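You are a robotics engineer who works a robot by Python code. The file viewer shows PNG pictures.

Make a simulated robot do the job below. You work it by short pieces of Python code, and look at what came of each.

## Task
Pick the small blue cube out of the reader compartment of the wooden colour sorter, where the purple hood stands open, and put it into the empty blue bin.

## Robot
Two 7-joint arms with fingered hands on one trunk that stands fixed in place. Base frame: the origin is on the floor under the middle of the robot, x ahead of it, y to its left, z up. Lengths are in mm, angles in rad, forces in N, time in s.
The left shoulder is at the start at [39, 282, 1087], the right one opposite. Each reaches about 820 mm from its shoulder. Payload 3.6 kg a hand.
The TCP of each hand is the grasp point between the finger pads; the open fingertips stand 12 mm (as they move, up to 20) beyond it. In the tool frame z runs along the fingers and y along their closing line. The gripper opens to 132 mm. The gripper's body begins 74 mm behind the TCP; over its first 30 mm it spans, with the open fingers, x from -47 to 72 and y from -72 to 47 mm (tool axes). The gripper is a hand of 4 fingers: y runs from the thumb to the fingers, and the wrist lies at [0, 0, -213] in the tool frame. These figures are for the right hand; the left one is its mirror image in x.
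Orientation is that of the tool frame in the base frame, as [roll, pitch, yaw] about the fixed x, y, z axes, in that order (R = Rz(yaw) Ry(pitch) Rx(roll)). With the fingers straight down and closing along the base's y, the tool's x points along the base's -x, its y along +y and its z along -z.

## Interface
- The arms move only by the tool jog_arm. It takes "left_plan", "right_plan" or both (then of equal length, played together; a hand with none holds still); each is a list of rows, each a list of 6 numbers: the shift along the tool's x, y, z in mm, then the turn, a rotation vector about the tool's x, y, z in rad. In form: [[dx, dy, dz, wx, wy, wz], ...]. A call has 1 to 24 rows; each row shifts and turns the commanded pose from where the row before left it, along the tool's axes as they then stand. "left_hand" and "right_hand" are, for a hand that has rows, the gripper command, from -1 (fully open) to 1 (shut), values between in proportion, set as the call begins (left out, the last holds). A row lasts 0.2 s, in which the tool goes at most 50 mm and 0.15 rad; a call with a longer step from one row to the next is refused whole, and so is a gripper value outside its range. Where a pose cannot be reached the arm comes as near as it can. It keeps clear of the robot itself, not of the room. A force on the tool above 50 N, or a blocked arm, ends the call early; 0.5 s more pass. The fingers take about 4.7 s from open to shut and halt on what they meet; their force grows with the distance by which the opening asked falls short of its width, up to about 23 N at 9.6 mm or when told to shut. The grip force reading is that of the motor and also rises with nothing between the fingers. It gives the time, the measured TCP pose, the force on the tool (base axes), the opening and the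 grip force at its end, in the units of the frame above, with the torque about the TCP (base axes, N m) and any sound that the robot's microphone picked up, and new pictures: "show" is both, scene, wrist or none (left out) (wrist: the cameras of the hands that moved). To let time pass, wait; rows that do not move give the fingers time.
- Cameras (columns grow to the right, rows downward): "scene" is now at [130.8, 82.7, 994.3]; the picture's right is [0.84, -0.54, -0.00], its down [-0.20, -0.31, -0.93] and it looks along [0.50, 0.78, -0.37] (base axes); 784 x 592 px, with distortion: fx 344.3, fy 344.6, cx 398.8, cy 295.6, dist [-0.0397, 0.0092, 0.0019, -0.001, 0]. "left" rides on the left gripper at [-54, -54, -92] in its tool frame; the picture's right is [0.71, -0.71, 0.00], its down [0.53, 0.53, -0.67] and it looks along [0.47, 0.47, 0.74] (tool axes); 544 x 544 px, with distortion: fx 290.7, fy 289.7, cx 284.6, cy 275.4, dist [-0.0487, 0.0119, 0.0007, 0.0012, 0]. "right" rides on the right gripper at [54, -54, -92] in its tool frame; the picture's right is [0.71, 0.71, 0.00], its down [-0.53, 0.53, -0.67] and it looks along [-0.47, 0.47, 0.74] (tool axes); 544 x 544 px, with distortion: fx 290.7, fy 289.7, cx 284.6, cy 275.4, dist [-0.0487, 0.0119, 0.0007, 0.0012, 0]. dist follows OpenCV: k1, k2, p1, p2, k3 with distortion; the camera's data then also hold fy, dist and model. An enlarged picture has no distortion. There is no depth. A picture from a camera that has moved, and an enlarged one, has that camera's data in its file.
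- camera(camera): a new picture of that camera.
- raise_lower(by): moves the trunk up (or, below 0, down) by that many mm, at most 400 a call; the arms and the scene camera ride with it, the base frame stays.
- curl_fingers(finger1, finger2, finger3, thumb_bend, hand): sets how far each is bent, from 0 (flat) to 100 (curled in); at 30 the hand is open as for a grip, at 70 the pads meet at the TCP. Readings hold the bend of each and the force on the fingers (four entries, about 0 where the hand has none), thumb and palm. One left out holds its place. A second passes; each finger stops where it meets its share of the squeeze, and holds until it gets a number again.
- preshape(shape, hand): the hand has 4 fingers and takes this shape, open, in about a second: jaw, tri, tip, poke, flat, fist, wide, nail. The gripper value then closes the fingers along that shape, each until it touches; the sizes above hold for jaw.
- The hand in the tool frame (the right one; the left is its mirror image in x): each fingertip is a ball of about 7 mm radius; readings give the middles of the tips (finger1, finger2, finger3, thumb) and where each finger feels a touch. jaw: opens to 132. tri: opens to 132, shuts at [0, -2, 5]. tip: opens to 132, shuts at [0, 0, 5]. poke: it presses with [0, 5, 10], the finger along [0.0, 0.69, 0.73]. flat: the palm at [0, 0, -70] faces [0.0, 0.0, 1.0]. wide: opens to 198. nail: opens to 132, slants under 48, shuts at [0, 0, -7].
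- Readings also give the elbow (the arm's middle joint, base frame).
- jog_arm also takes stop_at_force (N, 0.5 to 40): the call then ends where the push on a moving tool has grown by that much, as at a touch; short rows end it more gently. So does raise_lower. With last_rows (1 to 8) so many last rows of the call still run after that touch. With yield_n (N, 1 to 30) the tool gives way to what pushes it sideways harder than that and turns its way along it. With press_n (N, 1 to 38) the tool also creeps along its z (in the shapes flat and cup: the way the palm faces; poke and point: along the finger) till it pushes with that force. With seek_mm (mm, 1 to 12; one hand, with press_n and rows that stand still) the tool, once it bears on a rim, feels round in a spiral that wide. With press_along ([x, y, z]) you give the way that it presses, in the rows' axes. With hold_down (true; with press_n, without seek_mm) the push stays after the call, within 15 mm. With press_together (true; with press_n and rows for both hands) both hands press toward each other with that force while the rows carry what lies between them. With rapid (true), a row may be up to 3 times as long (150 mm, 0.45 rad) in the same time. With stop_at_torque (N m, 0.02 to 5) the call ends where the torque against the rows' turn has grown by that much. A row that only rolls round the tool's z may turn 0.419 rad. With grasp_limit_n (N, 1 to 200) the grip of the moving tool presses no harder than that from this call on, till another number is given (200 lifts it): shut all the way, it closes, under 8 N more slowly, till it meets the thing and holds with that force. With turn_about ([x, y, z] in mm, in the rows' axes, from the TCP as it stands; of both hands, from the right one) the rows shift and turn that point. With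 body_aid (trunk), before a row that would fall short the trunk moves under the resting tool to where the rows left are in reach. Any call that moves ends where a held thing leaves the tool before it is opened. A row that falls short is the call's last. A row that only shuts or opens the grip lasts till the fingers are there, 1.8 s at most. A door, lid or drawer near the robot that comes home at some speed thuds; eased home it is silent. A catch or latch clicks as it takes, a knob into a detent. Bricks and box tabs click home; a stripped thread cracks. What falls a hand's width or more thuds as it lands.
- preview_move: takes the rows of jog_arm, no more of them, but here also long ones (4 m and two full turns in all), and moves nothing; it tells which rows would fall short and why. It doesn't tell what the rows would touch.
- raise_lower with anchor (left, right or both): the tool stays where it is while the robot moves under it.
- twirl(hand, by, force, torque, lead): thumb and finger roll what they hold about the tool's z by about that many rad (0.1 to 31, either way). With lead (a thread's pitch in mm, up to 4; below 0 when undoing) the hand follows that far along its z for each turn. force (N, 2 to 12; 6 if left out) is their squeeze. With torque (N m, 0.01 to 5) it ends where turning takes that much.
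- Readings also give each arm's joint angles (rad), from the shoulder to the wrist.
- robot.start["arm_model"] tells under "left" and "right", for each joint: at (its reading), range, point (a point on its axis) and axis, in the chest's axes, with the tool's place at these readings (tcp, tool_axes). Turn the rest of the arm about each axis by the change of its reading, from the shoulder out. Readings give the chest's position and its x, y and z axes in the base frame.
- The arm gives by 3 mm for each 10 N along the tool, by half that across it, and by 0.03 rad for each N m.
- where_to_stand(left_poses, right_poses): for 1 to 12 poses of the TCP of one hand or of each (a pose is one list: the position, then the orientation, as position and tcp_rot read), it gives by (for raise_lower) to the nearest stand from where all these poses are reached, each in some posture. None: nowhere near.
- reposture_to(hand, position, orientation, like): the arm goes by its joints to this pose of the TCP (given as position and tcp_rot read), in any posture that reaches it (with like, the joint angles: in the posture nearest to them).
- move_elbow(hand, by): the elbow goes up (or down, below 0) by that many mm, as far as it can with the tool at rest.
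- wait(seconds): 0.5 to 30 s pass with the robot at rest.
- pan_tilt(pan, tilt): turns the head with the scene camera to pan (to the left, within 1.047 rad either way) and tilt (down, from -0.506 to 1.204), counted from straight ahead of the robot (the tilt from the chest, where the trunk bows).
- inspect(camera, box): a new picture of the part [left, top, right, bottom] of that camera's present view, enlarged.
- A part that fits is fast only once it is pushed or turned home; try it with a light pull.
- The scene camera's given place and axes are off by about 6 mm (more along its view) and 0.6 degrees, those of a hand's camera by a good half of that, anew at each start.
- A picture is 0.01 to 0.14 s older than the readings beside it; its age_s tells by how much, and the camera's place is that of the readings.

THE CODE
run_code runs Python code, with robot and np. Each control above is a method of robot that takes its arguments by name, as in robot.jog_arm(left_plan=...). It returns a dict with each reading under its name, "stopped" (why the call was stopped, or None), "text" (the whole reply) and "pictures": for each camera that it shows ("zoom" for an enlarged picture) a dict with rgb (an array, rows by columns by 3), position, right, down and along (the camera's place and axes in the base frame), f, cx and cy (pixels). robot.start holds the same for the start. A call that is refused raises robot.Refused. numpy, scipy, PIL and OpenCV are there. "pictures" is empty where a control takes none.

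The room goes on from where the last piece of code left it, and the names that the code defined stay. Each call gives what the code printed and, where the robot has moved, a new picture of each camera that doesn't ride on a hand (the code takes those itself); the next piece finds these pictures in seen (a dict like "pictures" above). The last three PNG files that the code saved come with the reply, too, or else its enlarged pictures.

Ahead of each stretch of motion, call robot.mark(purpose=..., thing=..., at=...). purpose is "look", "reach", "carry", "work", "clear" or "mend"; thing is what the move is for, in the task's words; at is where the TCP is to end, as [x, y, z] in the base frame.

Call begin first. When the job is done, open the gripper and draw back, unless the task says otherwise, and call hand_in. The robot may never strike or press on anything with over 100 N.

Request:
begin()

```text
The code runs in /workdir/runs/start0.
clock: 0.0
left_position: [324.5, 451.9, 1039.7]
left_tcp_rot: [3.141, -0.002, 3.141]
left_contact_force: [0.1, -1.1, -0.2]
left_ft_torque: [0.0, 0.04, 0.02]
left_width: 132.1
left_finger_force: 0.0
left_shape: jaw
left_bend: [30.0, 30.0, 30.0, 30.0]
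left_finger forces: [0.0, 0.1, 0.0, 0.0, 0.0, 0.1]
left_fingertips: [[-73.2, 0.2, 5.2], [0.0, 73.0, 4.7], [73.2, -0.2, 5.8], [0.8, -72.7, 4.6]]
left_joint angles: [0.354, 1.888, 0.059, 2.009, -1.127, 1.742, -1.025]
left_elbow: [66.7, 574.0, 1194.6]
right_position: [416.5, 36.9, 1034.1]
right_tcp_rot: [-3.142, -0.003, -3.139]
right_contact_force: [0.2, -0.2, 0.1]
right_ft_torque: [0.02, -0.02, -0.01]
right_width: 132.0
right_finger_force: 0.2
right_shape: jaw
right_bend: [30.0, 30.0, 30.0, 30.0]
right_finger forces: [0.0, 0.0, 0.0, 0.2, 0.0, 0.0]
right_fingertips: [[71.9, 0.3, 4.8], [0.7, 71.8, 4.8], [-71.9, -0.1, 4.5], [0.2, -72.8, 5.2]]
right_joint angles: [1.684, 0.236, -0.831, 1.377, 1.518, -2.007, -0.105]
right_elbow: [360.4, -220.3, 1128.1]
trunk travel left (down, up): [-363.0, 313.0]
chest position: [12.8, 0.0, 1085.6]
chest axes: [[0.9984, 0.0004, -0.0562], [-0.0004, 1.0, -0.0001], [0.0562, 0.0001, 0.9984]]
head pan, tilt: [1.0, 0.38]
at 0 s; pictures: scene
```

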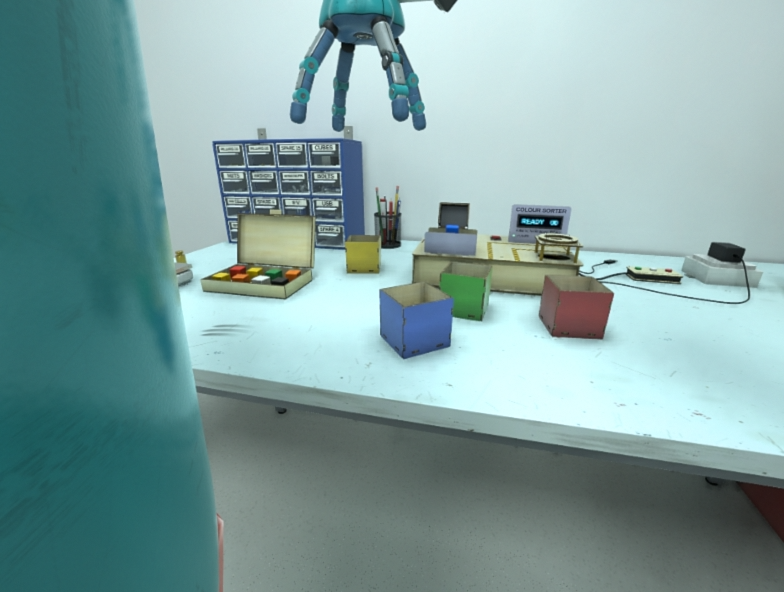

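```python
from PIL import Image
import cv2
print(robot.start.keys())
print(robot.start["arm_model"])
s=robot.camera(camera="scene")
P0=s["pictures"]["scene"]
print({k:v for k,v in P0.items() if k!='rgb'})
z=robot.inspect(camera="scene", box=[400,185,530,300])
Z0=z["pictures"]["zoom"]
print({k:v for k,v in Z0.items() if k!='rgb'})
Image.fromarray(Z0['rgb']).save('z0.png')
l=robot.camera(camera="left"); L0=l["pictures"]["left"]
print({k:v for k,v in L0.items() if k!='rgb'})
Image.fromarray(L0['rgb']).save('l0.png')
r=robot.camera(camera="right"); R0=r["pictures"]["right"]
print({k:v for k,v in R0.items() if k!='rgb'})
Image.fromarray(R0['rgb']).save('r0.png')
```

```text
dict_keys(['stopped', 'text', 'clock', 'left_position', 'left_tcp_rot', 'left_contact_force', 'left_ft_torque', 'left_width', 'left_finger_force', 'left_shape', 'left_bend', 'left_finger forces', 'left_fingertips', 'left_joint angles', 'left_elbow', 'right_position', 'right_tcp_rot', 'right_contact_force', 'right_ft_torque', 'right_width', 'right_finger_force', 'right_shape', 'right_bend', 'right_finger forces', 'right_fingertips', 'right_joint angles', 'right_elbow', 'trunk travel left (down, up)', 'chest position', 'chest axes', 'head pan, tilt', 'pictures', 'arm_model'])
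{'left': {'at': [0.35448, 1.88757, 0.06004, 2.0087, -1.12818, 1.74149, -1.02451], 'range': [[-1.15192, 2.96706], [-0.40143, 2.56563], [-2.56563, 2.56563], [0.03491, 2.51327], [-2.86234, 2.86234], [-2.00713, 2.00713], [-3.00197, 3.00197]], 'point': [[19.1, 214.5, 1.5], [26.0, 282.2, 2.7], [25.5, 371.1, 31.8], [50.8, 575.2, 110.8], [138.6, 551.7, 143.8], [301.4, 451.5, 186.3], [304.5, 451.5, 131.4]], 'axis': [[0.0002, -0.9553, -0.2956], [0.9376, -0.1026, 0.3323], [0.0061, -0.9505, -0.3106], [0.4032, 0.2865, -0.8691], [-0.8313, 0.5117, -0.217], [0.5184, 0.8546, 0.0295], [-0.0564, -0.0003, 0.9984]], 'slides': [False, False, False, False, False, False, False], 'tcp': [313.4, 451.5, -26.3], 'tool_axes': [[-0.9984, -0.0003, -0.0564], [-0.0003, 1.0, 0.0002], [0.0564, 0.0003, -0.9984]]}, 'right': {'at': [1.68459, 0.23562, -0.8306, 1.37654, 1.51791, -2.00643, -0.10437], 'range': [[-1.15192, 2.96706], [-0.40143, 2.56563], [-2.56563, 2.56563], [0.03491, 2.51327], [-2.86234, 2.86234], [-2.00713, 2.00713], [-3.00197, 3.00197]], 'point': [[19.1, -214.7, 1.4], [39.0, -276.1, 22.8], [131.8, -267.2, 31.3], [344.7, -220.2, 63.1], [380.2, -139.4, 102.6], [393.8, 37.1, 186.2], [396.9, 37.2, 131.3]], 'axis': [[-0.0002, -0.9554, 0.2955], [0.1143, -0.2935, -0.9491], [0.9914, 0.0949, 0.09], [-0.0414, -0.4248, 0.9044], [0.0696, 0.9017, 0.4267], [0.9931, -0.103, 0.0557], [0.056, 0.0001, -0.9984]], 'slides': [False, False, False, False, False, False, False], 'tcp': [405.7, 37.2, -26.3], 'tool_axes': [[-0.9984, -0.0012, -0.056], [-0.0012, 1.0, 0.0], [0.056, 0.0001, -0.9984]]}}
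{'position': array([130.8,  82.7, 994.3]), 'right': array([ 8.413e-01, -5.406e-01, -6.000e-04]), 'down': array([-0.2019, -0.313 , -0.928 ]), 'along': array([ 0.5015,  0.7808, -0.3725]), 'f': 344.3, 'cx': 398.8, 'cy': 295.6, 'fy': 344.6, 'dist': array([-0.0397,  0.0092,  0.0019, -0.001 ,  0.    ]), 'model': 'radial', 'age_s': 0.051}
{'position': array([130.8,  82.7, 994.3]), 'right': array([ 8.413e-01, -5.406e-01, -6.000e-04]), 'down': array([-0.2019, -0.313 , -0.928 ]), 'along': array([ 0.5015,  0.7808, -0.3725]), 'f': 1749.7, 'cx': 51.4, 'cy': 568.9, 'age_s': 0.051}
{'position': array([ 379.3,  398.1, 1131.6]), 'right': array([-0.707 , -0.7073,  0.    ]), 'down': array([-0.5269,  0.5268,  0.6671]), 'along': array([-0.4718,  0.4715, -0.7451]), 'f': 290.7, 'cx': 284.6, 'cy': 275.4, 'fy': 289.7, 'dist': array([-0.0487,  0.0119,  0.0007,  0.0012,  0.    ]), 'model': 'radial', 'age_s': 0.023}
{'position': array([ 363. ,  -17. , 1127.8]), 'right': array([-0.7073,  0.7069,  0.0022]), 'down': array([0.527 , 0.5252, 0.6682]), 'along': array([ 0.4713,  0.4737, -0.744 ]), 'f': 290.7, 'cx': 284.6, 'cy': 275.4, 'fy': 289.7, 'dist': array([-0.0487,  0.0119,  0.0007,  0.0012,  0.    ]), 'model': 'radial', 'age_s': 0.043}
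at 0 s; pictures: z0.png, l0.png, r0.png
```

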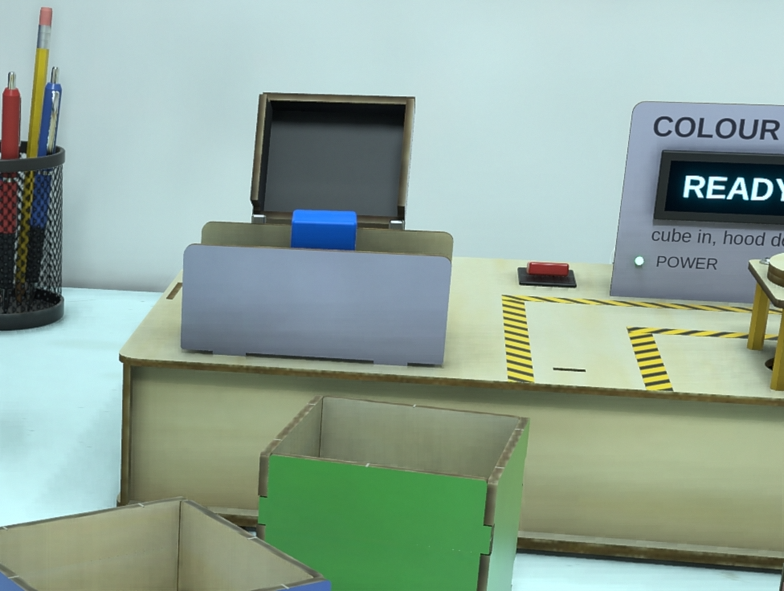

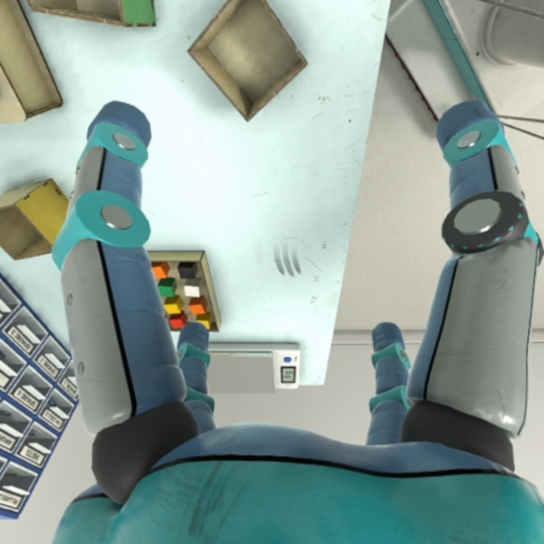

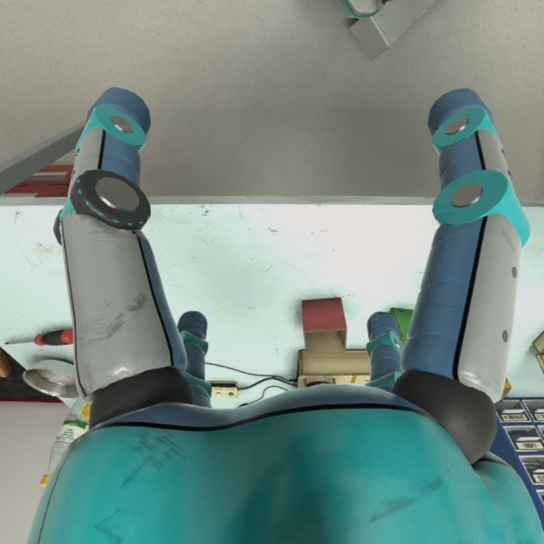

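```python
def ray(P,u,v):
    f=P['f']; fy=P.get('fy',f)
    if 'dist' in P:
        K=np.array([[f,0,P['cx']],[0,fy,P['cy']],[0,0,1]])
        x,y=cv2.undistortPoints(np.array([[[u,v]]],float),K,np.array(P['dist'],float))[0,0]
    else:
        x=(u-P['cx'])/f; y=(v-P['cy'])/fy
    d=x*np.array(P['right'])+y*np.array(P['down'])+np.array(P['along'])
    return np.array(P['position'],float), d/np.linalg.norm(d)
def onz(P,u,v,z):
    o,d=ray(P,u,v); return o+d*(z-o[2])/d[2]
def tri(*obs):
    A=np.zeros((3,3));b=np.zeros(3);rs=[]
    for P,u,v in obs:
        o,d=ray(P,u,v);M=np.eye(3)-np.outer(d,d);A+=M;b+=M@o;rs.append((o,M))
    p=np.linalg.solve(A,b)
    return p,[round(float(np.linalg.norm(M@(p-o))),1) for o,M in rs]
def proj(P,p):
    q=np.array(p,float)-P['position']; c=np.array([q@P['right'],q@P['down'],q@P['along']])
    f=P['f']; fy=P.get('fy',f)
    K=np.array([[f,0,P['cx']],[0,fy,P['cy']],[0,0,1]])
    return cv2.projectPoints(c[None],np.zeros(3),np.zeros(3),K,np.array(P.get('dist',np.zeros(5)),float))[0].ravel()
def zoom(cam,box,name):
    Z=robot.inspect(camera=cam, box=box)["pictures"]["zoom"]
    Image.fromarray(Z['rgb']).save(name); print(name,Z['rgb'].shape); return Z
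np.set_printoptions(precision=1,suppress=True)
Zb=zoom("scene",[360,260,500,365],'zb.png')
Zlb=zoom("left",[170,0,320,150],'zlb.png')
Zc=zoom("scene",[415,195,495,262],'zc.png')
```

```text
zb.png (591, 784, 3)
zlb.png (544, 544, 3)
zc.png (591, 784, 3)
at 0 s; pictures: zb.png, zlb.png, zc.png
```

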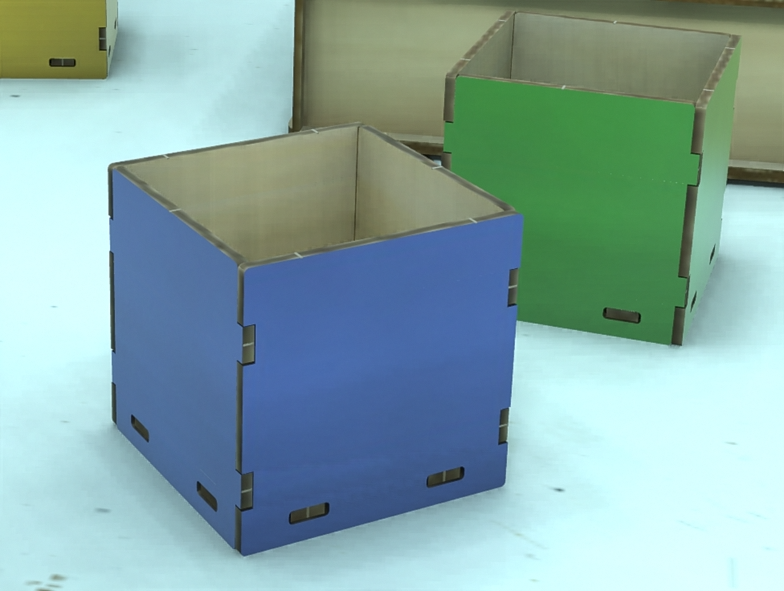

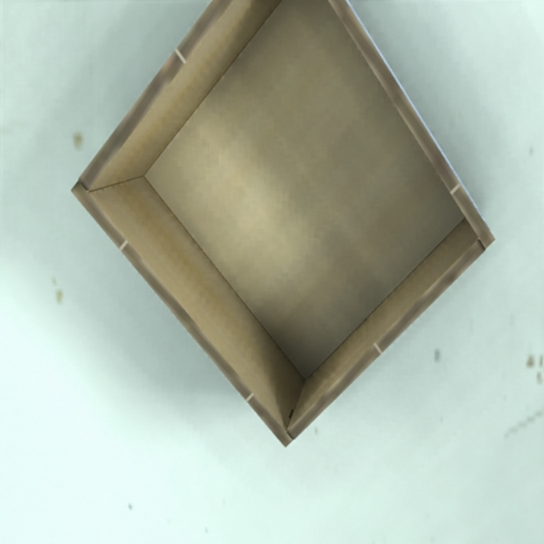

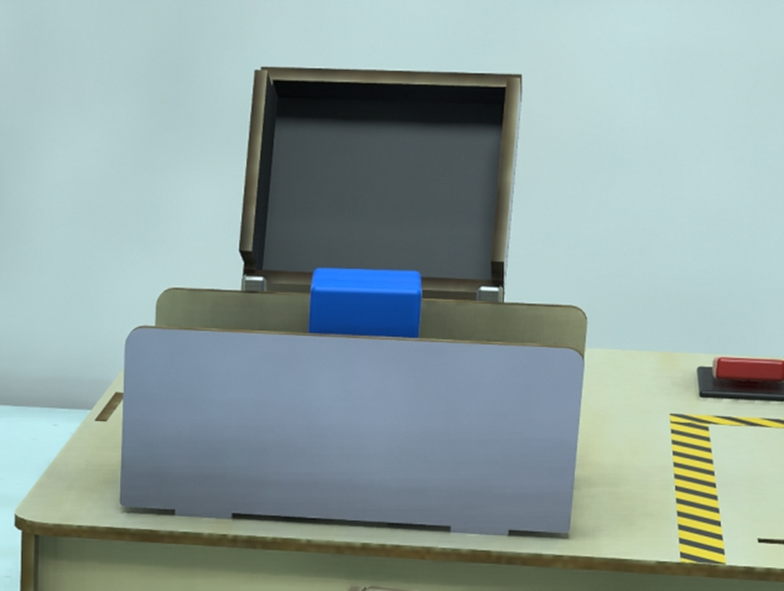

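```python
far=tri((Zb,360,122),(Zlb,72,189)); lf=tri((Zb,108,165),(Zlb,286,446)); nr=tri((Zb,243,267),(Zlb,495,241))
print(far,lf,nr)
zt=np.mean([far[0][2],lf[0][2],nr[0][2]])
rt=onz(Zb,523,213,zt); print(rt)
# bottom of near corner
o,d=ray(Zb,243,556); t=np.linalg.norm(nr[0][:2]-o[:2])/np.linalg.norm(d[:2]); print('bottom',o+t*d)
Zls=zoom("left",[0,0,160,160],'zls.png')
Zrs=zoom("right",[280,280,430,430],'zrs.png')
Zs=zoom("scene",[400,190,620,350],'zs.png')
```

```text
(array([426.3, 470.2, 822.1]), [0.7, 0.7]) (array([351.8, 476.6, 823. ]), [0.4, 0.4]) (array([344.5, 403.1, 824.1]), [0.9, 0.9])
[418.  396.2 823.1]
bottom [344.  403.4 750.5]
zls.png (544, 544, 3)
zrs.png (544, 544, 3)
zs.png (591, 784, 3)
at 0 s; pictures: zls.png, zrs.png, zs.png
```

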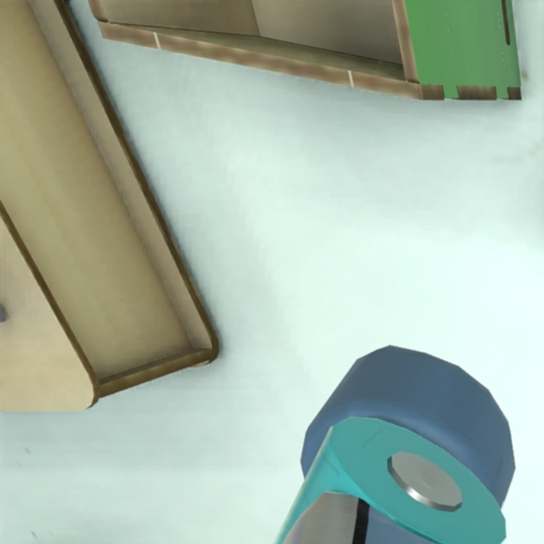

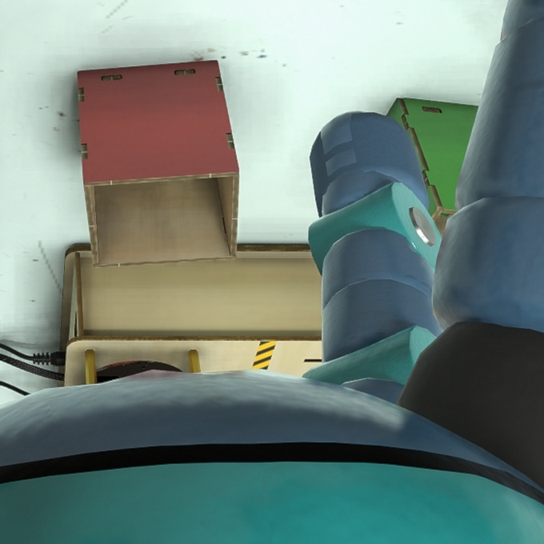

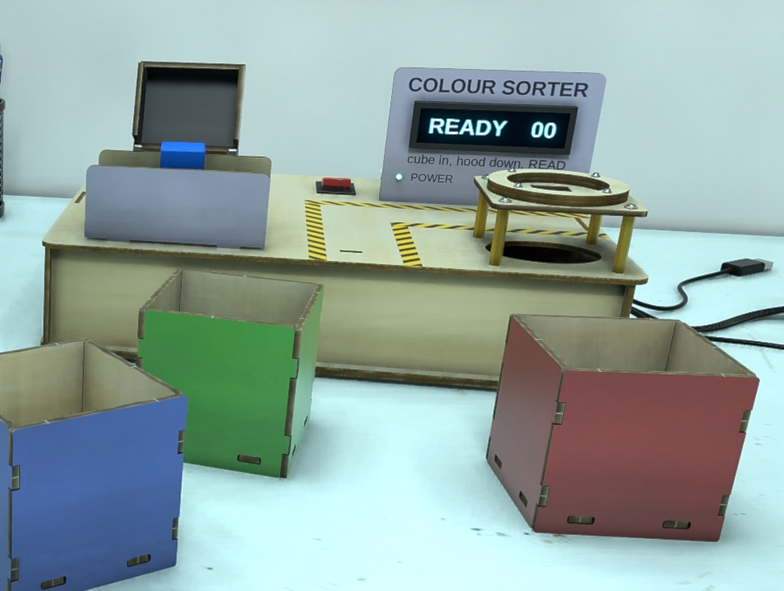

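```python
c1=tri((Z0,119,356),(Zls,95,408)); print('top left front',c1)
c0=tri((Z0,117,503),(Zls,218,358)); print('base left front',c0)
c2=tri((Zs,648,280),(Zrs,66,340)); print('top right front',c2)
zt=c1[0][2]
for zt in (c1[0][2],):
    a=onz(Z0,119,356,zt); b=onz(Zs,648,280,zt); print(a,b)
    ex=(b-a)/np.linalg.norm(b-a); ey=np.cross([0,0,1],ex); print(np.degrees(np.arctan2(ex[1],ex[0])))
    wl=onz(Zc,120,508,zt); wr=onz(Zc,570,534,zt); print('wall base',wl,wr,np.linalg.norm(wl-wr), (wl-a)@ey,(wr-a)@ey,(wl-a)@ex,(wr-a)@ex)
    print('wall base from left cam', onz(Zls,6,318,zt))
    def onpl(P,u,v,p0,n):
        o,d=ray(P,u,v); return o+d*((p0-o)@n)/(d@n)
    def loc(p): return np.array([(p-a)@ex,(p-a)@ey,p[2]])
    wm=(wl+wr)/2
    print('front wall top',loc(onpl(Zc,126,326,wm,ey)),loc(onpl(Zc,583,349,wm,ey)))
    for dd in (25,30,35,40,45,50,55,60):
        print(dd,'back wall top',loc(onpl(Zc,157,288,wm+dd*ey,ey)),loc(onpl(Zc,588,306,wm+dd*ey,ey)))
    for dd in (5,10,15,20,25):
        print(dd,'cube front top',loc(onpl(Zc,311,285,wm+dd*ey,ey)),loc(onpl(Zc,421,289,wm+dd*ey,ey)))
    for dd in (40,50,60,70):
        print(dd,'hood top',loc(onpl(Zc,255,69,wm+dd*ey,ey)),loc(onpl(Zc,522,75,wm+dd*ey,ey)),loc(onpl(Zc,240,251,wm+dd*ey,ey)),loc(onpl(Zc,505,262,wm+dd*ey,ey)))
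```

```text
top left front (array([516.4, 635.4, 814.8]), [1.0, 1.0])
base left front (array([514.6, 631.2, 754.6]), [0.2, 0.2])
top right front (array([744.9, 406.7, 812.6]), [0.2, 0.2])
[517.  634.4 814.8] [737.  402.4 814.8]
-46.52437168294151
wall base [543.1 628.9 814.8] [614.9 555.2 814.8] 102.92355662231968 15.111420568109175 16.512200181388142 21.981943244431484 124.89596718802659
wall base from left cam [540.6 627.3 814.8]
front wall top [ 22.1  15.8 857.3] [124.3  15.8 857. ]
25 back wall top [ 25.1  40.8 861.5] [124.2  40.8 861.8]
30 back wall top [ 24.3  45.8 860.6] [124.2  45.8 860.9]
35 back wall top [ 23.5  50.8 859.6] [124.1  50.8 859.9]
40 back wall top [ 22.7  55.8 858.7] [124.   55.8 859. ]
45 back wall top [ 21.9  60.8 857.7] [123.9  60.8 858. ]
50 back wall top [ 21.1  65.8 856.8] [123.9  65.8 857.1]
55 back wall top [ 20.4  70.8 855.8] [123.8  70.8 856.2]
60 back wall top [ 19.6  75.8 854.9] [123.7  75.8 855.2]
5 cube front top [ 63.2  20.8 867.5] [ 87.8  20.8 867.7]
10 cube front top [ 62.7  25.8 866.6] [ 87.4  25.8 866.8]
15 cube front top [ 62.2  30.8 865.7] [ 87.1  30.8 865.9]
20 cube front top [ 61.6  35.8 864.8] [ 86.7  35.8 864.9]
25 cube front top [ 61.1  40.8 863.8] [ 86.4  40.8 864. ]
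40 hood top [ 44.1  55.8 910.4] [105.   55.8 910.7] [ 42.3  55.8 868.3] [104.3  55.8 868.3]
50 hood top [ 42.8  65.8 909.2] [104.6  65.8 909.6] [ 41.   65.8 866.6] [103.9  65.8 866.6]
60 hood top [ 41.5  75.8 908.1] [104.2  75.8 908.4] [ 39.7  75.8 864.8] [103.5  75.8 864.8]
70 hood top [ 40.3  85.8 906.9] [103.8  85.8 907.2] [ 38.4  85.8 863.1] [103.   85.8 863.1]
at 0 s; pictures: none, as the robot has not moved
```

```python
from scipy.spatial.transform import Rotation as Rot
np.set_printoptions(precision=3,suppress=True)
print('green',[onz(Zb,u,v,823).round(0) for u,v in [(445,76),(512,11),(742,35),(703,106)]])
def Rtool(yaw_ex,tilt):
    ex=np.array([np.cos(yaw_ex),np.sin(yaw_ex),0]); ey=np.cross([0,0,1],ex)
    z=np.sin(tilt)*ey-np.cos(tilt)*np.array([0,0,1.]); y=-ex; x=np.cross(y,z)
    return np.column_stack([x,y,z])
def rpy(R): return Rot.from_matrix(R).as_euler('xyz').tolist()
def pose(r): return np.array(r['left_position'],float), Rot.from_euler('xyz',r['left_tcp_rot']).as_matrix()
def rows_from(p,R,poses):
    out=[]
    for q,S in poses:
        out.append(list(R.T@(q-p))+list(Rot.from_matrix(R.T@S).as_rotvec())); p,R=q,S
    return [[float(v) for v in r] for r in out]
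p0,R0m=pose(robot.start)
for t in (0,10,15,20,25,30):
    Rg=Rtool(np.radians(-45.5),np.radians(t))
    g=np.array([597,608,857.])
    print(t, robot.preview_move(left_plan=rows_from(p0,R0m,[(g-100*Rg[:,2],Rg),(g,Rg)]))['text'])
    print('   ',robot.where_to_stand(left_poses=[list(g)+rpy(Rg)])['text'])
Zh=zoom("scene",[260,0,470,150],'zh.png')
```

```text
green [array([468., 487., 823.]), array([528., 527., 823.]), array([570., 469., 823.]), array([511., 428., 823.])]
0 left hand would fall short: row 1, 2 (row 1: the arm is stretched; short by 41.0 mm and 0.087 rad; no clear posture reaches the last pose from here; it does with the tool turned by [0.367, -0.367, 0.0] rad about the base axes; with body_aid the robot looks for a place from which the rows are in reach)
left fingertips at the last pose, as now bent (base frame): [[649.0, 659.0, 854.0], [546.0, 660.0, 854.0], [545.0, 557.0, 854.0], [648.0, 556.0, 854.0]]
    by: None
10 every row is in reach
left fingertips at the last pose, as now bent (base frame): [[649.0, 659.0, 867.0], [546.0, 660.0, 854.0], [546.0, 558.0, 842.0], [649.0, 556.0, 854.0]]
    by: None
15 every row is in reach
left fingertips at the last pose, as now bent (base frame): [[648.0, 658.0, 873.0], [546.0, 661.0, 854.0], [547.0, 559.0, 835.0], [649.0, 557.0, 855.0]]
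    by: None
20 every row is in reach
left fingertips at the last pose, as now bent (base frame): [[647.0, 657.0, 880.0], [547.0, 661.0, 854.0], [549.0, 561.0, 829.0], [649.0, 557.0, 855.0]]
    by: -100.0
25 every row is in reach
left fingertips at the last pose, as now bent (base frame): [[645.0, 656.0, 886.0], [547.0, 661.0, 855.0], [551.0, 563.0, 824.0], [650.0, 557.0, 855.0]]
    by: -100.0
30 every row is in reach
left fingertips at the last pose, as now bent (base frame): [[644.0, 654.0, 891.0], [547.0, 662.0, 855.0], [554.0, 565.0, 818.0], [650.0, 558.0, 855.0]]
    by: -100.0
zh.png (591, 784, 3)
at 0 s; pictures: scene, zh.png
```

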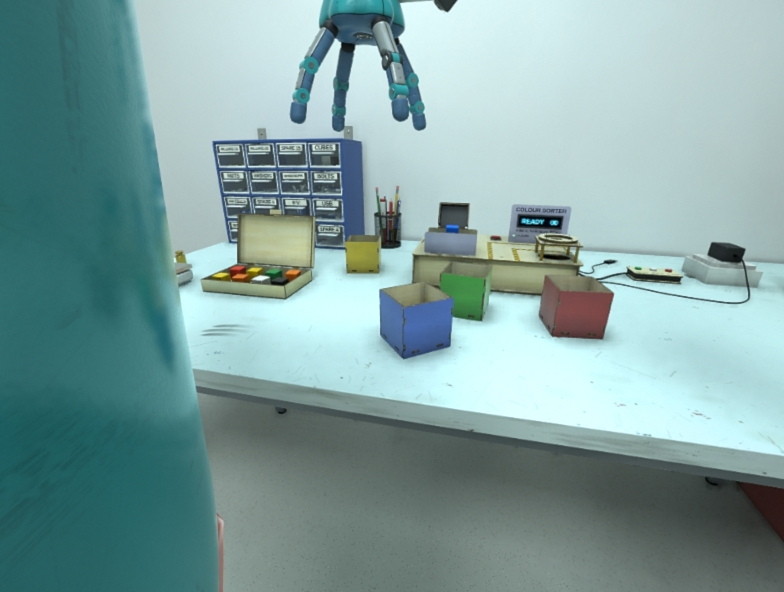

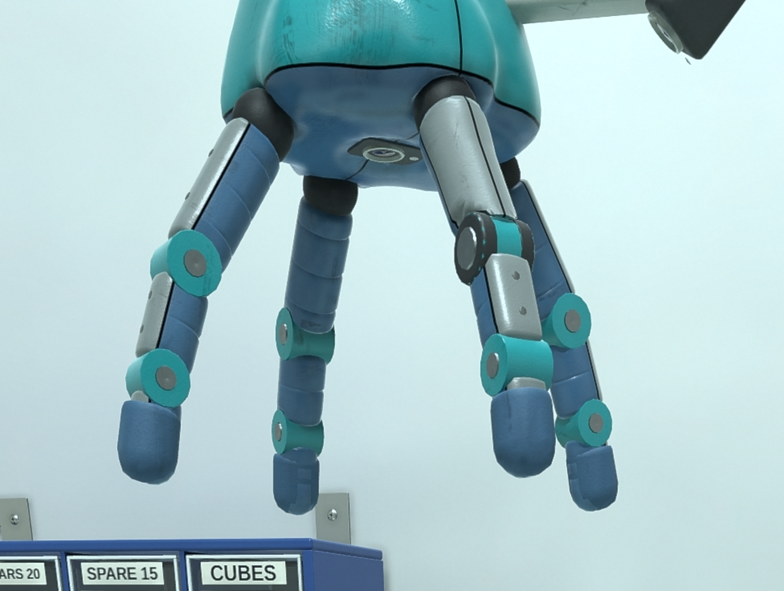

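```python
np.set_printoptions(precision=1,suppress=True)
def tool_pt(P,u,v,p,R,axis):
    q=onpl(P,u,v,p,R[:,axis]); return R.T@(q-p)
print('jaw finger3',[tool_pt(Zh,u,v,p0,R0m,1) for u,v in [(262,120),(186,262),(158,378),(148,458)]])
robot.mark(purpose="reach",thing="small blue cube",at=[597,608,857])
r=robot.preshape(shape="tip",hand="left"); print(r['text'])
Zh2=zoom("scene",[250,0,470,165],'zh2.png')
L1=robot.camera(camera="left")["pictures"]["left"]; Image.fromarray(L1['rgb']).save('l1.png')
```

```text
jaw finger3 [array([ 35.3,  -0. , -73.7]), array([ 59. ,  -0. , -39.7]), array([ 69.3,  -0. , -12.5]), array([74. ,  0. ,  6.6])]
clock: 0.9
left_position: [324.6, 451.9, 1039.8]
left_tcp_rot: [3.141, -0.003, 3.141]
left_contact_force: [-0.3, -0.7, -0.4]
left_ft_torque: [-0.01, -0.01, -0.01]
left_width: 132.1
left_finger_force: 0.0
left_shape: tip
left_bend: [8.0, 30.0, 8.0, 22.0]
left_finger forces: [0.0, 0.0, 0.0, 0.1, 0.0, 0.1]
left_fingertips: [[-93.6, 0.1, -8.5], [0.0, 73.0, 4.7], [94.0, -0.4, -7.9], [0.8, -72.7, 4.6]]
left_joint angles: [0.363, 1.895, 0.045, 2.009, -1.122, 1.735, -1.028]
left_elbow: [69.7, 576.8, 1196.4]
right_position: [416.6, 36.9, 1034.3]
right_tcp_rot: [-3.142, -0.003, -3.139]
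right_contact_force: [0.3, 0.2, -0.3]
right_ft_torque: [0.01, 0.02, 0.02]
right_width: 132.0
right_finger_force: 0.1
right_shape: jaw
right_bend: [30.0, 30.0, 30.0, 30.0]
right_finger forces: [0.1, 0.1, 0.0, 0.1, 0.1, 0.0]
right_fingertips: [[71.9, 0.3, 4.8], [0.7, 71.8, 4.8], [-71.9, -0.1, 4.5], [0.2, -72.8, 5.2]]
right_joint angles: [1.684, 0.236, -0.831, 1.375, 1.518, -2.007, -0.105]
right_elbow: [360.4, -220.3, 1128.1]
trunk travel left (down, up): [-363.0, 313.0]
chest position: [12.8, 0.0, 1085.6]
chest axes: [[0.9984, 0.0004, -0.0562], [-0.0004, 1.0, -0.0001], [0.0562, 0.0002, 0.9984]]
head pan, tilt: [1.0, 0.38]
zh2.png (591, 784, 3)
at 1 s; pictures: scene, zh2.png, l1.png
```

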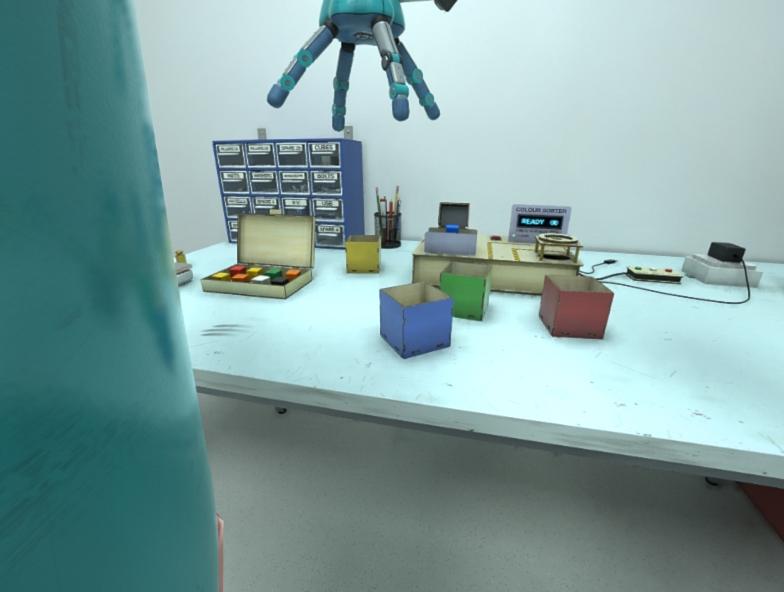

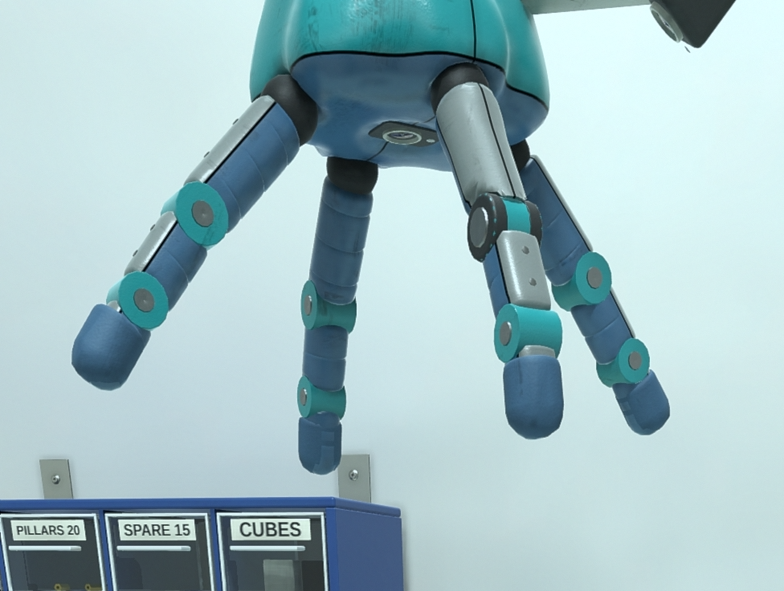

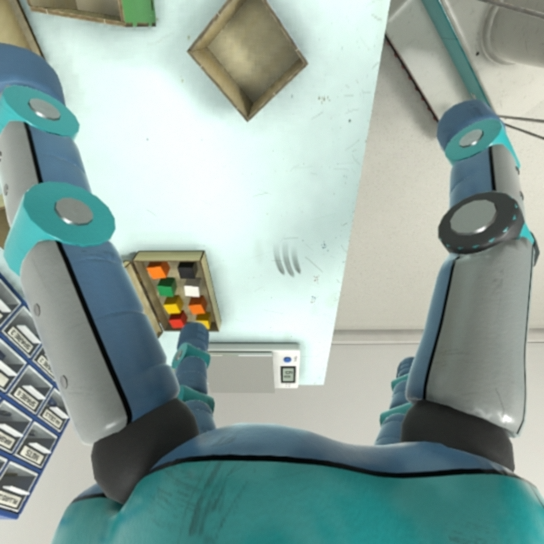

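```python
from scipy.spatial.transform import Slerp
def smooth(n): 
    t=np.arange(1,n+1)/n; return t*t*(3-2*t)
def line(p,R,q,S,n):
    sl=Slerp([0,1],Rot.from_matrix([R,S]))
    return [(p+(q-p)*s, sl(min(s,1)).as_matrix()) for s in smooth(n)]
def show(r):
    for k in ('stopped','clock','left_position','left_tcp_rot','left_contact_force','left_ft_torque','left_width','left_finger_force','left_finger forces','left_fingertips','left_joint angles','left_elbow','chest position'):
        print(k,r.get(k))
    for ln in r['text'].splitlines():
        if 'sound' in ln or 'touch' in ln or 'short' in ln: print(ln)
p,R=pose(r)
Rg=Rtool(np.radians(-45.5),np.radians(30)); g=np.array([597,608,859.])
hov=g-75*Rg[:,2]
plan=rows_from(p,R,line(p,R,hov,Rg,15))
pv=robot.preview_move(left_plan=plan)['text']; print(pv)
if 'every row' in pv:
    robot.mark(purpose="reach",thing="small blue cube",at=[float(v) for v in g])
    r=robot.jog_arm(left_plan=plan,left_hand=0.25,show="both"); show(r)
    L2=robot.camera(camera="left")["pictures"]["left"]; Image.fromarray(L2['rgb']).save('l2.png')
    u,v=proj(L2,g); print(u,v)
    Zl2=zoom("left",[int(u-110),int(v-110),int(u+110),int(v+110)],'zl2.png')
```

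```text
every row is in reach
left fingertips at the last pose, as now bent (base frame): [[625.0, 636.0, 980.0], [520.0, 635.0, 922.0], [509.0, 522.0, 886.0], [623.0, 531.0, 922.0]]
stopped None
clock 5.0
left_position [568.7, 579.4, 925.3]
left_tcp_rot [-3.138, 0.522, -2.367]
left_contact_force [-0.2, -0.1, 0.4]
left_ft_torque [0.0, 0.02, 0.0]
left_width 49.3
left_finger_force 0.0
left_finger forces [0.1, 0.0, 0.0, 0.0, 0.0, 0.0]
left_fingertips [[-96.1, 0.0, -9.1], [-0.2, 30.9, 4.8], [95.7, 0.0, -9.7], [0.1, -31.4, 3.9]]
left_joint angles [-1.159, 2.557, 0.7, 1.192, -1.272, 0.789, -0.525]
left_elbow [221.8, 480.9, 1220.2]
chest position [13.7, -0.0, 1086.9]
284.2834225880748 181.838212151907
zl2.png (544, 544, 3)
at 5 s; pictures: scene, l2.png, zl2.png
```

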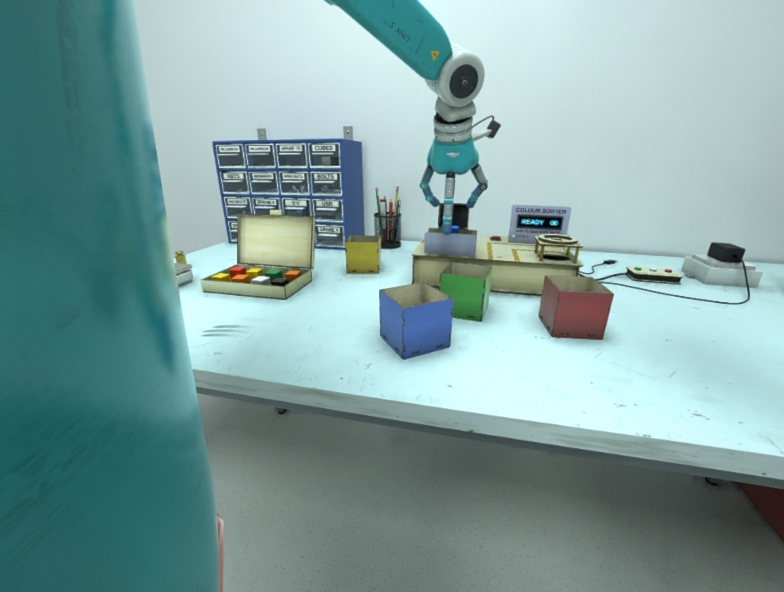

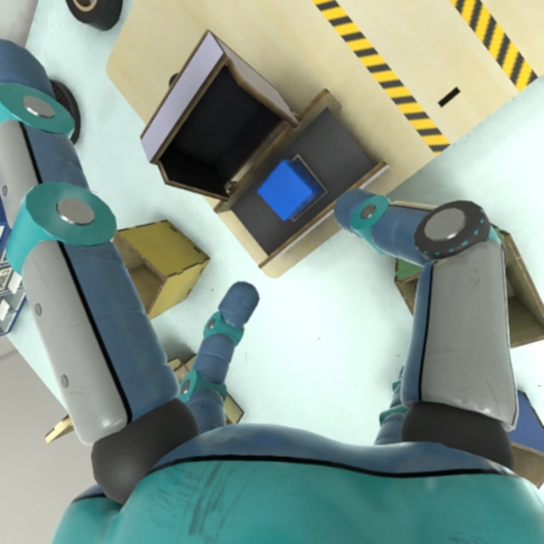

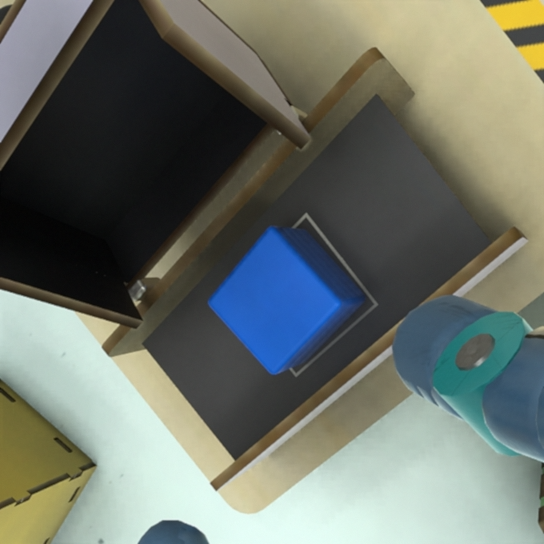

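```python
Zl3=zoom("left",[240,140,340,240],'zl3.png')
Zl4=zoom("left",[125,15,325,215],'zl4.png')
Zh3=zoom("scene",[385,135,525,245],'zh3.png')
```

```text
zl3.png (544, 544, 3)
zl4.png (544, 544, 3)
zh3.png (591, 784, 3)
at 5 s; pictures: zl3.png, zl4.png, zh3.png
```

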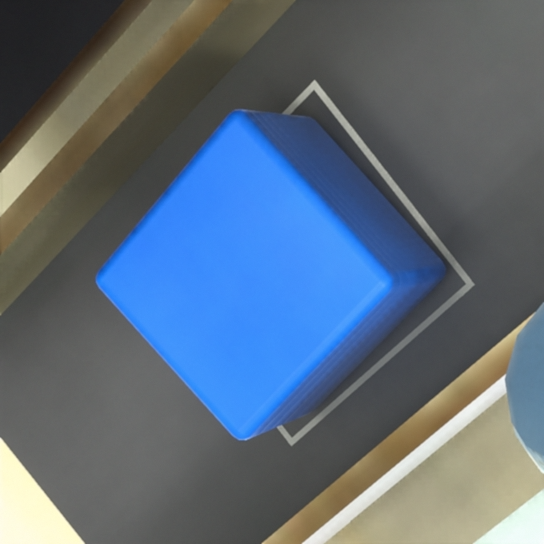

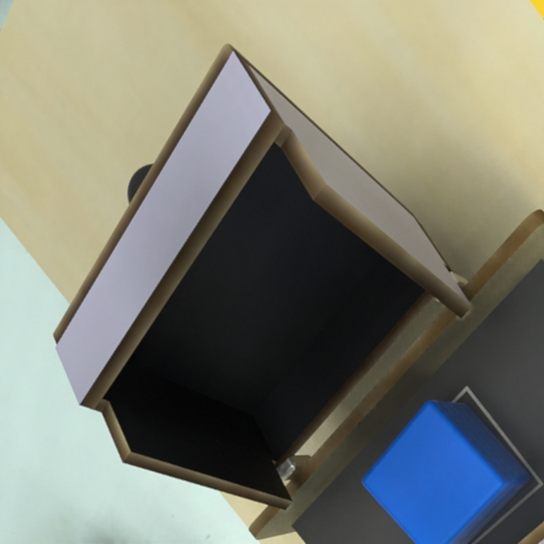

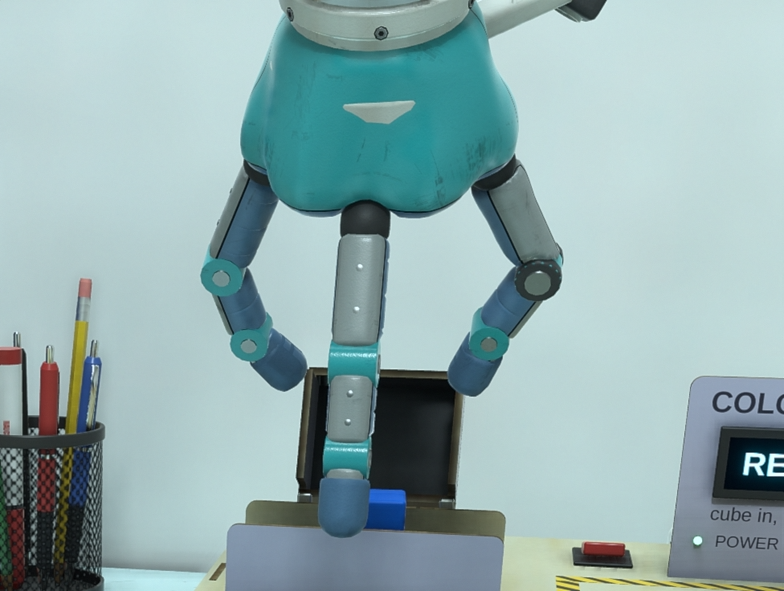

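```python
p,R=pose(r)
cs={'FL':tri((Zc,311,285),(Zl3,241,443)),'FR':tri((Zc,421,289),(Zl3,394,284)),'BL':tri((Zc,313,267),(Zl3,93,281)),'BR':tri((Zc,422,270),(Zl3,236,106))}
for k,v in cs.items(): print(k,v)
cc=np.mean([v[0] for v in cs.values()],0); print('cube top centre',cc)
q={k:onz(Zl3,*uv,cc[2]) for k,uv in dict(FL=(241,443),FR=(394,284),BL=(93,281),BR=(236,106)).items()}
for k1,k2 in (('FL','FR'),('BL','BR'),('FL','BL'),('FR','BR')):
    d=q[k2]-q[k1]; print(k1,k2,np.linalg.norm(d).round(1),np.degrees(np.arctan2(d[1],d[0])).round(1))
cc=np.mean(list(q.values()),0); print('by hand cam',cc)
yaw=np.radians(-45); ex=np.array([np.cos(yaw),np.sin(yaw),0]); ey=np.cross([0,0,1],ex)
def lc(x): return np.array([(x-cc)@ex,(x-cc)@ey,x[2]])
for n,o in {'fw L':((Zc,126,325),(Zl2,212,488)),'fw R':((Zc,584,349),(Zl2,518,232)),'bw L':((Zc,157,288),(Zl2,104,352)),'bw R':((Zc,588,305),(Zl2,376,50)),
            'hood top front R':((Zc,521,76),(Zl4,272,111)),'hood top front L':((Zc,261,68),(Zl4,80,403)),
            'hood cheek R':((Zc,515,81),(Zl4,320,195)),'hood cheek L':((Zc,260,72),(Zl4,126,458)),
            'hood low R':((Zc,499,262),(Zl4,464,310)),'hood low L':((Zc,246,251),(Zl4,290,503))}.items():
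    x,e=tri(*o); print(n,lc(x),e)
for zz in (895,900,905): print('hood back',lc(onz(Zl4,228,43,zz)),lc(onz(Zl4,54,340,zz)))
for zz in (880,890,895): print('knob',lc(onz(Zl4,131,178,zz)))
print('finger2',[tool_pt(Zh3,u,v,p,R,0) for u,v in [(260,175),(222,275),(250,345),(287,371)]])
print('thumb',[tool_pt(Zh3,u,v,p,R,0) for u,v in [(493,170),(538,278),(490,343),(468,376)]])
```

```text
FL (array([575. , 603. , 867.8]), [0.5, 0.5])
FR (array([593.6, 587. , 867.4]), [0.5, 0.5])
BL (array([591.2, 621.8, 867.5]), [0.7, 0.7])
BR (array([610.4, 605.7, 867.3]), [0.8, 0.8])
cube top centre [592.6 604.4 867.5]
FL FR 24.7 -40.8
BL BR 25.1 -40.3
FL BL 24.9 49.5
FR BR 25.1 48.7
by hand cam [592.1 604.9 867.5]
fw L [-50.7 -24.9 859.3] [0.3, 0.3]
fw R [ 51.2 -24.5 858. ] [0.3, 0.3]
bw L [-50.7  25.1 858.6] [0.6, 0.6]
bw R [ 51.3  26.1 858.1] [0.2, 0.2]
hood top front R [ 30.9  52.1 907. ] [0.8, 0.8]
hood top front L [-31.3  50.6 908.3] [1.7, 1.7]
hood cheek R [ 29.4  37.3 907.7] [1.3, 1.3]
hood cheek L [-30.2  36.1 909.2] [1.8, 1.8]
hood low R [ 29.6  20.7 868.4] [0.7, 0.7]
hood low L [-29.5  19.6 869.3] [1.0, 1.0]
hood back [ 29.   73.7 895. ] [-37.7  72.9 895. ]
hood back [ 29.9  69.8 900. ] [-34.4  69.  900. ]
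hood back [ 30.8  65.9 905. ] [-31.1  65.2 905. ]
knob [ -6.5  88.4 880. ]
knob [ -2.6  80.5 890. ]
knob [ -0.6  76.5 895. ]
finger2 [array([  0. ,  37.9, -65.7]), array([ -0. ,  52.8, -28. ]), array([-0. , 44.4,  0.4]), array([-0. , 31.5, 11.2])]
thumb [array([ -0. , -36.6, -67.5]), array([ -0. , -53.4, -28.4]), array([  0. , -39.1,  -2.4]), array([ -0. , -32.3,  11.5])]
at 5 s; pictures: none, as the robot has not moved
```

```python
def overlay(Z,r,name,extra=()):
    p,R=pose(r); im=Z['rgb'].copy()
    for t in r['left_fingertips']:
        w=p+R@np.array(t); u,v=proj(Z,w); dep=(w-Z['position'])@Z['along']
        if dep>0 and abs(u)<3000 and abs(v)<3000:
            cv2.circle(im,(int(round(u)),int(round(v))),int(round(7*Z['f']/dep)),(255,0,0),1); cv2.circle(im,(int(round(u)),int(round(v))),2,(255,0,0),-1)
            print(name,round(u),round(v),round(Z['f']/dep,2))
    for w in extra:
        u,v=proj(Z,w); cv2.circle(im,(int(round(u)),int(round(v))),3,(255,255,0),-1)
    Image.fromarray(im).save(name)
Za=robot.inspect(camera="scene",box=[412,175,496,240])["pictures"]["zoom"]; overlay(Za,r,'oa.png')
Zo=robot.inspect(camera="left",box=[200,140,400,340])["pictures"]["zoom"]; overlay(Zo,r,'ob.png')
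print(Za['position'],Za['along']*1000,Zc['position'],Zc['along']*1000)
```

```text
oa.png 421 -78 4.5
oa.png 229 235 4.78
oa.png 327 491 5.41
oa.png 533 239 4.89
ob.png -539 -204 11.62
ob.png 115 415 5.66
ob.png 572 626 4.94
ob.png 404 196 7.25
[131.   82.7 995.3] [ 501.6  780.8 -372.5] [130.8  82.7 994.3] [ 501.5  780.8 -372.5]
at 5 s; pictures: oa.png, ob.png
```

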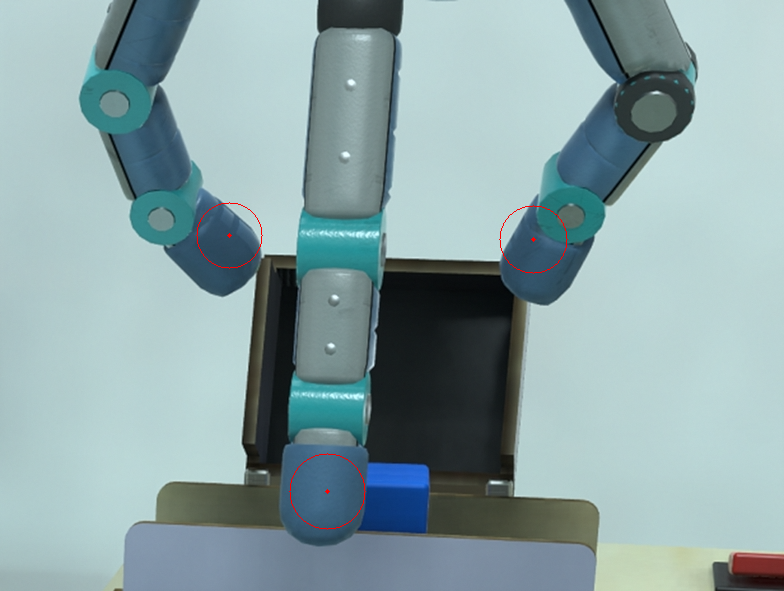

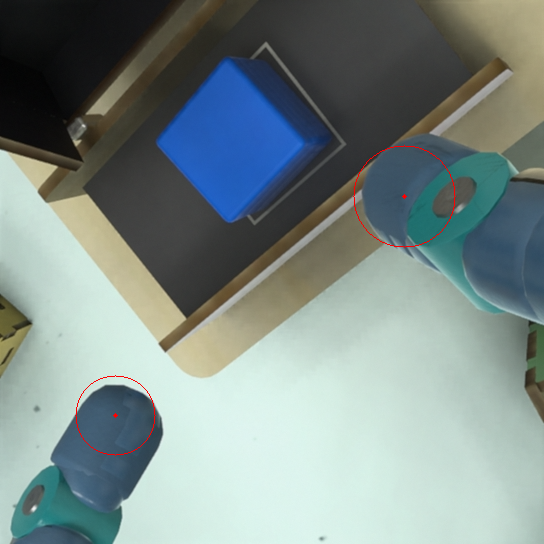

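```python
from scipy.optimize import least_squares
r_h=r
def corr(P,x,kind):
    B=np.column_stack([P['right'],P['down'],P['along']]); d=x[0:6] if kind=='s' else x[6:12]
    Q=dict(P); Q['position']=P['position']+B@d[:3]; B2=B@Rot.from_rotvec(d[3:]).as_matrix()
    Q['right'],Q['down'],Q['along']=B2.T; return Q
def tipw(r,i):
    p,R=pose(r); return p+R@np.array(r['left_fingertips'][i])
known=[(Zh,'s',tipw(robot.start,2),(148,455)),(Zh,'s',tipw(robot.start,1),(296,493)),(Zh,'s',tipw(robot.start,3),(524,447)),(Zh,'s',tipw(robot.start,0),(594,487)),
       (Za,'s',tipw(r_h,1),(226,261)),(Za,'s',tipw(r_h,3),(536,268)),(Za,'s',tipw(r_h,2),(324,507)),
       (Zo,'l',tipw(r_h,1),(113,424)),(Zo,'l',tipw(r_h,3),(413,192))]
pts={'bin far':[(Zb,'s',360,122),(Zlb,'l',72,189)],'bin left':[(Zb,'s',108,165),(Zlb,'l',286,446)],'bin near':[(Zb,'s',243,267),(Zlb,'l',495,241)],
     'green far':[(Zb,'s',512,11),(Zls,'l',103,37)],'green left':[(Zb,'s',445,76),(Zls,'l',422,98)],
     'FL':[(Zc,'s',311,285),(Zl3,'l',241,443)],'FR':[(Zc,'s',421,289),(Zl3,'l',394,284)],'BL':[(Zc,'s',313,267),(Zl3,'l',93,281)],'BR':[(Zc,'s',422,270),(Zl3,'l',236,106)],
     'fwL':[(Zc,'s',126,325),(Zl2,'l',214,490)],'fwR':[(Zc,'s',584,349),(Zl2,'l',520,234)],'bwL':[(Zc,'s',157,288),(Zl2,'l',106,354)],'bwR':[(Zc,'s',588,305),(Zl2,'l',378,52)],
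     'hoodR':[(Zc,'s',521,76),(Zl4,'l',272,111)],'hoodL':[(Zc,'s',261,68),(Zl4,'l',80,403)],
     'deck':[(Z0,'s',119,356),(Zls,'l',92,403),(Zl2,'l',248,512)]}
names=list(pts); X0=np.concatenate([np.zeros(12)]+[tri(*[(P,u,v) for P,k,u,v in pts[n]])[0] for n in names])
def perp(P,u,v,w):
    o,d=ray(P,u,v); e=(w-o)-d*((w-o)@d); return np.array([e@P['right'],e@P['down']])
def res(x):
    o=[x[0:3]/[4,4,7],x[3:6]/0.007,x[6:9]/[2.2,2.2,4],x[9:12]/0.004]
    for P,k,w,(u,v) in known: o.append(perp(corr(P,x,k),u,v,w)/0.9)
    for i,n in enumerate(names):
        for P,k,u,v in pts[n]: o.append(perp(corr(P,x,k),u,v,x[12+3*i:15+3*i])/(1.5 if n=='deck' else 0.6))
    return np.concatenate(o)
sol=least_squares(res,X0,diff_step=None,x_scale='jac'); xc=sol.x
print(xc[:3],np.degrees(xc[3:6]).round(2).tolist(),xc[6:9],np.degrees(xc[9:12]).round(2).tolist(),np.sqrt(np.mean(sol.fun**2)))
W={n:xc[12+3*i:15+3*i] for i,n in enumerate(names)}
cc=np.mean([W[k] for k in ('FL','FR','BL','BR')],0); print('cube',cc,np.linalg.norm(W['FL']-W['FR']))
for n in names: print(n,W[n],lc(W[n]))
```

```text
[ 1.8 -0.5  2.7] [0.33, 0.02, -0.57] [-0.3 -0.4  0.5] [0.01, -0.23, 0.21] 0.47227327756994636
cube [592.8 603.8 872.4] 24.200212408585184
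bin far [426.5 468.9 826.4] [ -22.2 -213.   826.4]
bin left [353.3 475.8 826.2] [ -78.9 -259.8  826.2]
bin near [345.9 403.1 827.2] [ -32.6 -316.5  827.2]
green far [533.1 532.6 825.8] [  8.1 -92.5 825.8]
green left [471.7 489.4 826.1] [  -4.7 -166.5  826.1]
FL [575.7 602.7 872.4] [-11.3 -12.9 872.4]
FR [593.9 586.7 872.4] [ 12.8 -11.3 872.4]
BL [591.5 620.9 872.3] [-13.1  11.2 872.3]
BR [610.2 604.8 872.5] [ 11.5  13.  872.5]
fwL [539.5 622.3 863.4] [-50.8 -24.6 863.4]
fwR [610.5 551.3 863.5] [ 49.6 -24.6 863.5]
bwL [574.1 656.6 863.2] [-50.6  24.1 863.2]
bwR [645.1 585.7 864.2] [ 49.8  24.1 864.2]
hoodR [648.7 617.4 912.6] [ 29.9  49.1 912.6]
hoodL [605.4 660.9 912.5] [-31.5  49.3 912.5]
deck [515.9 629.8 820.1] [-72.8 -36.  820.1]
at 5 s; pictures: none, as the robot has not moved
```

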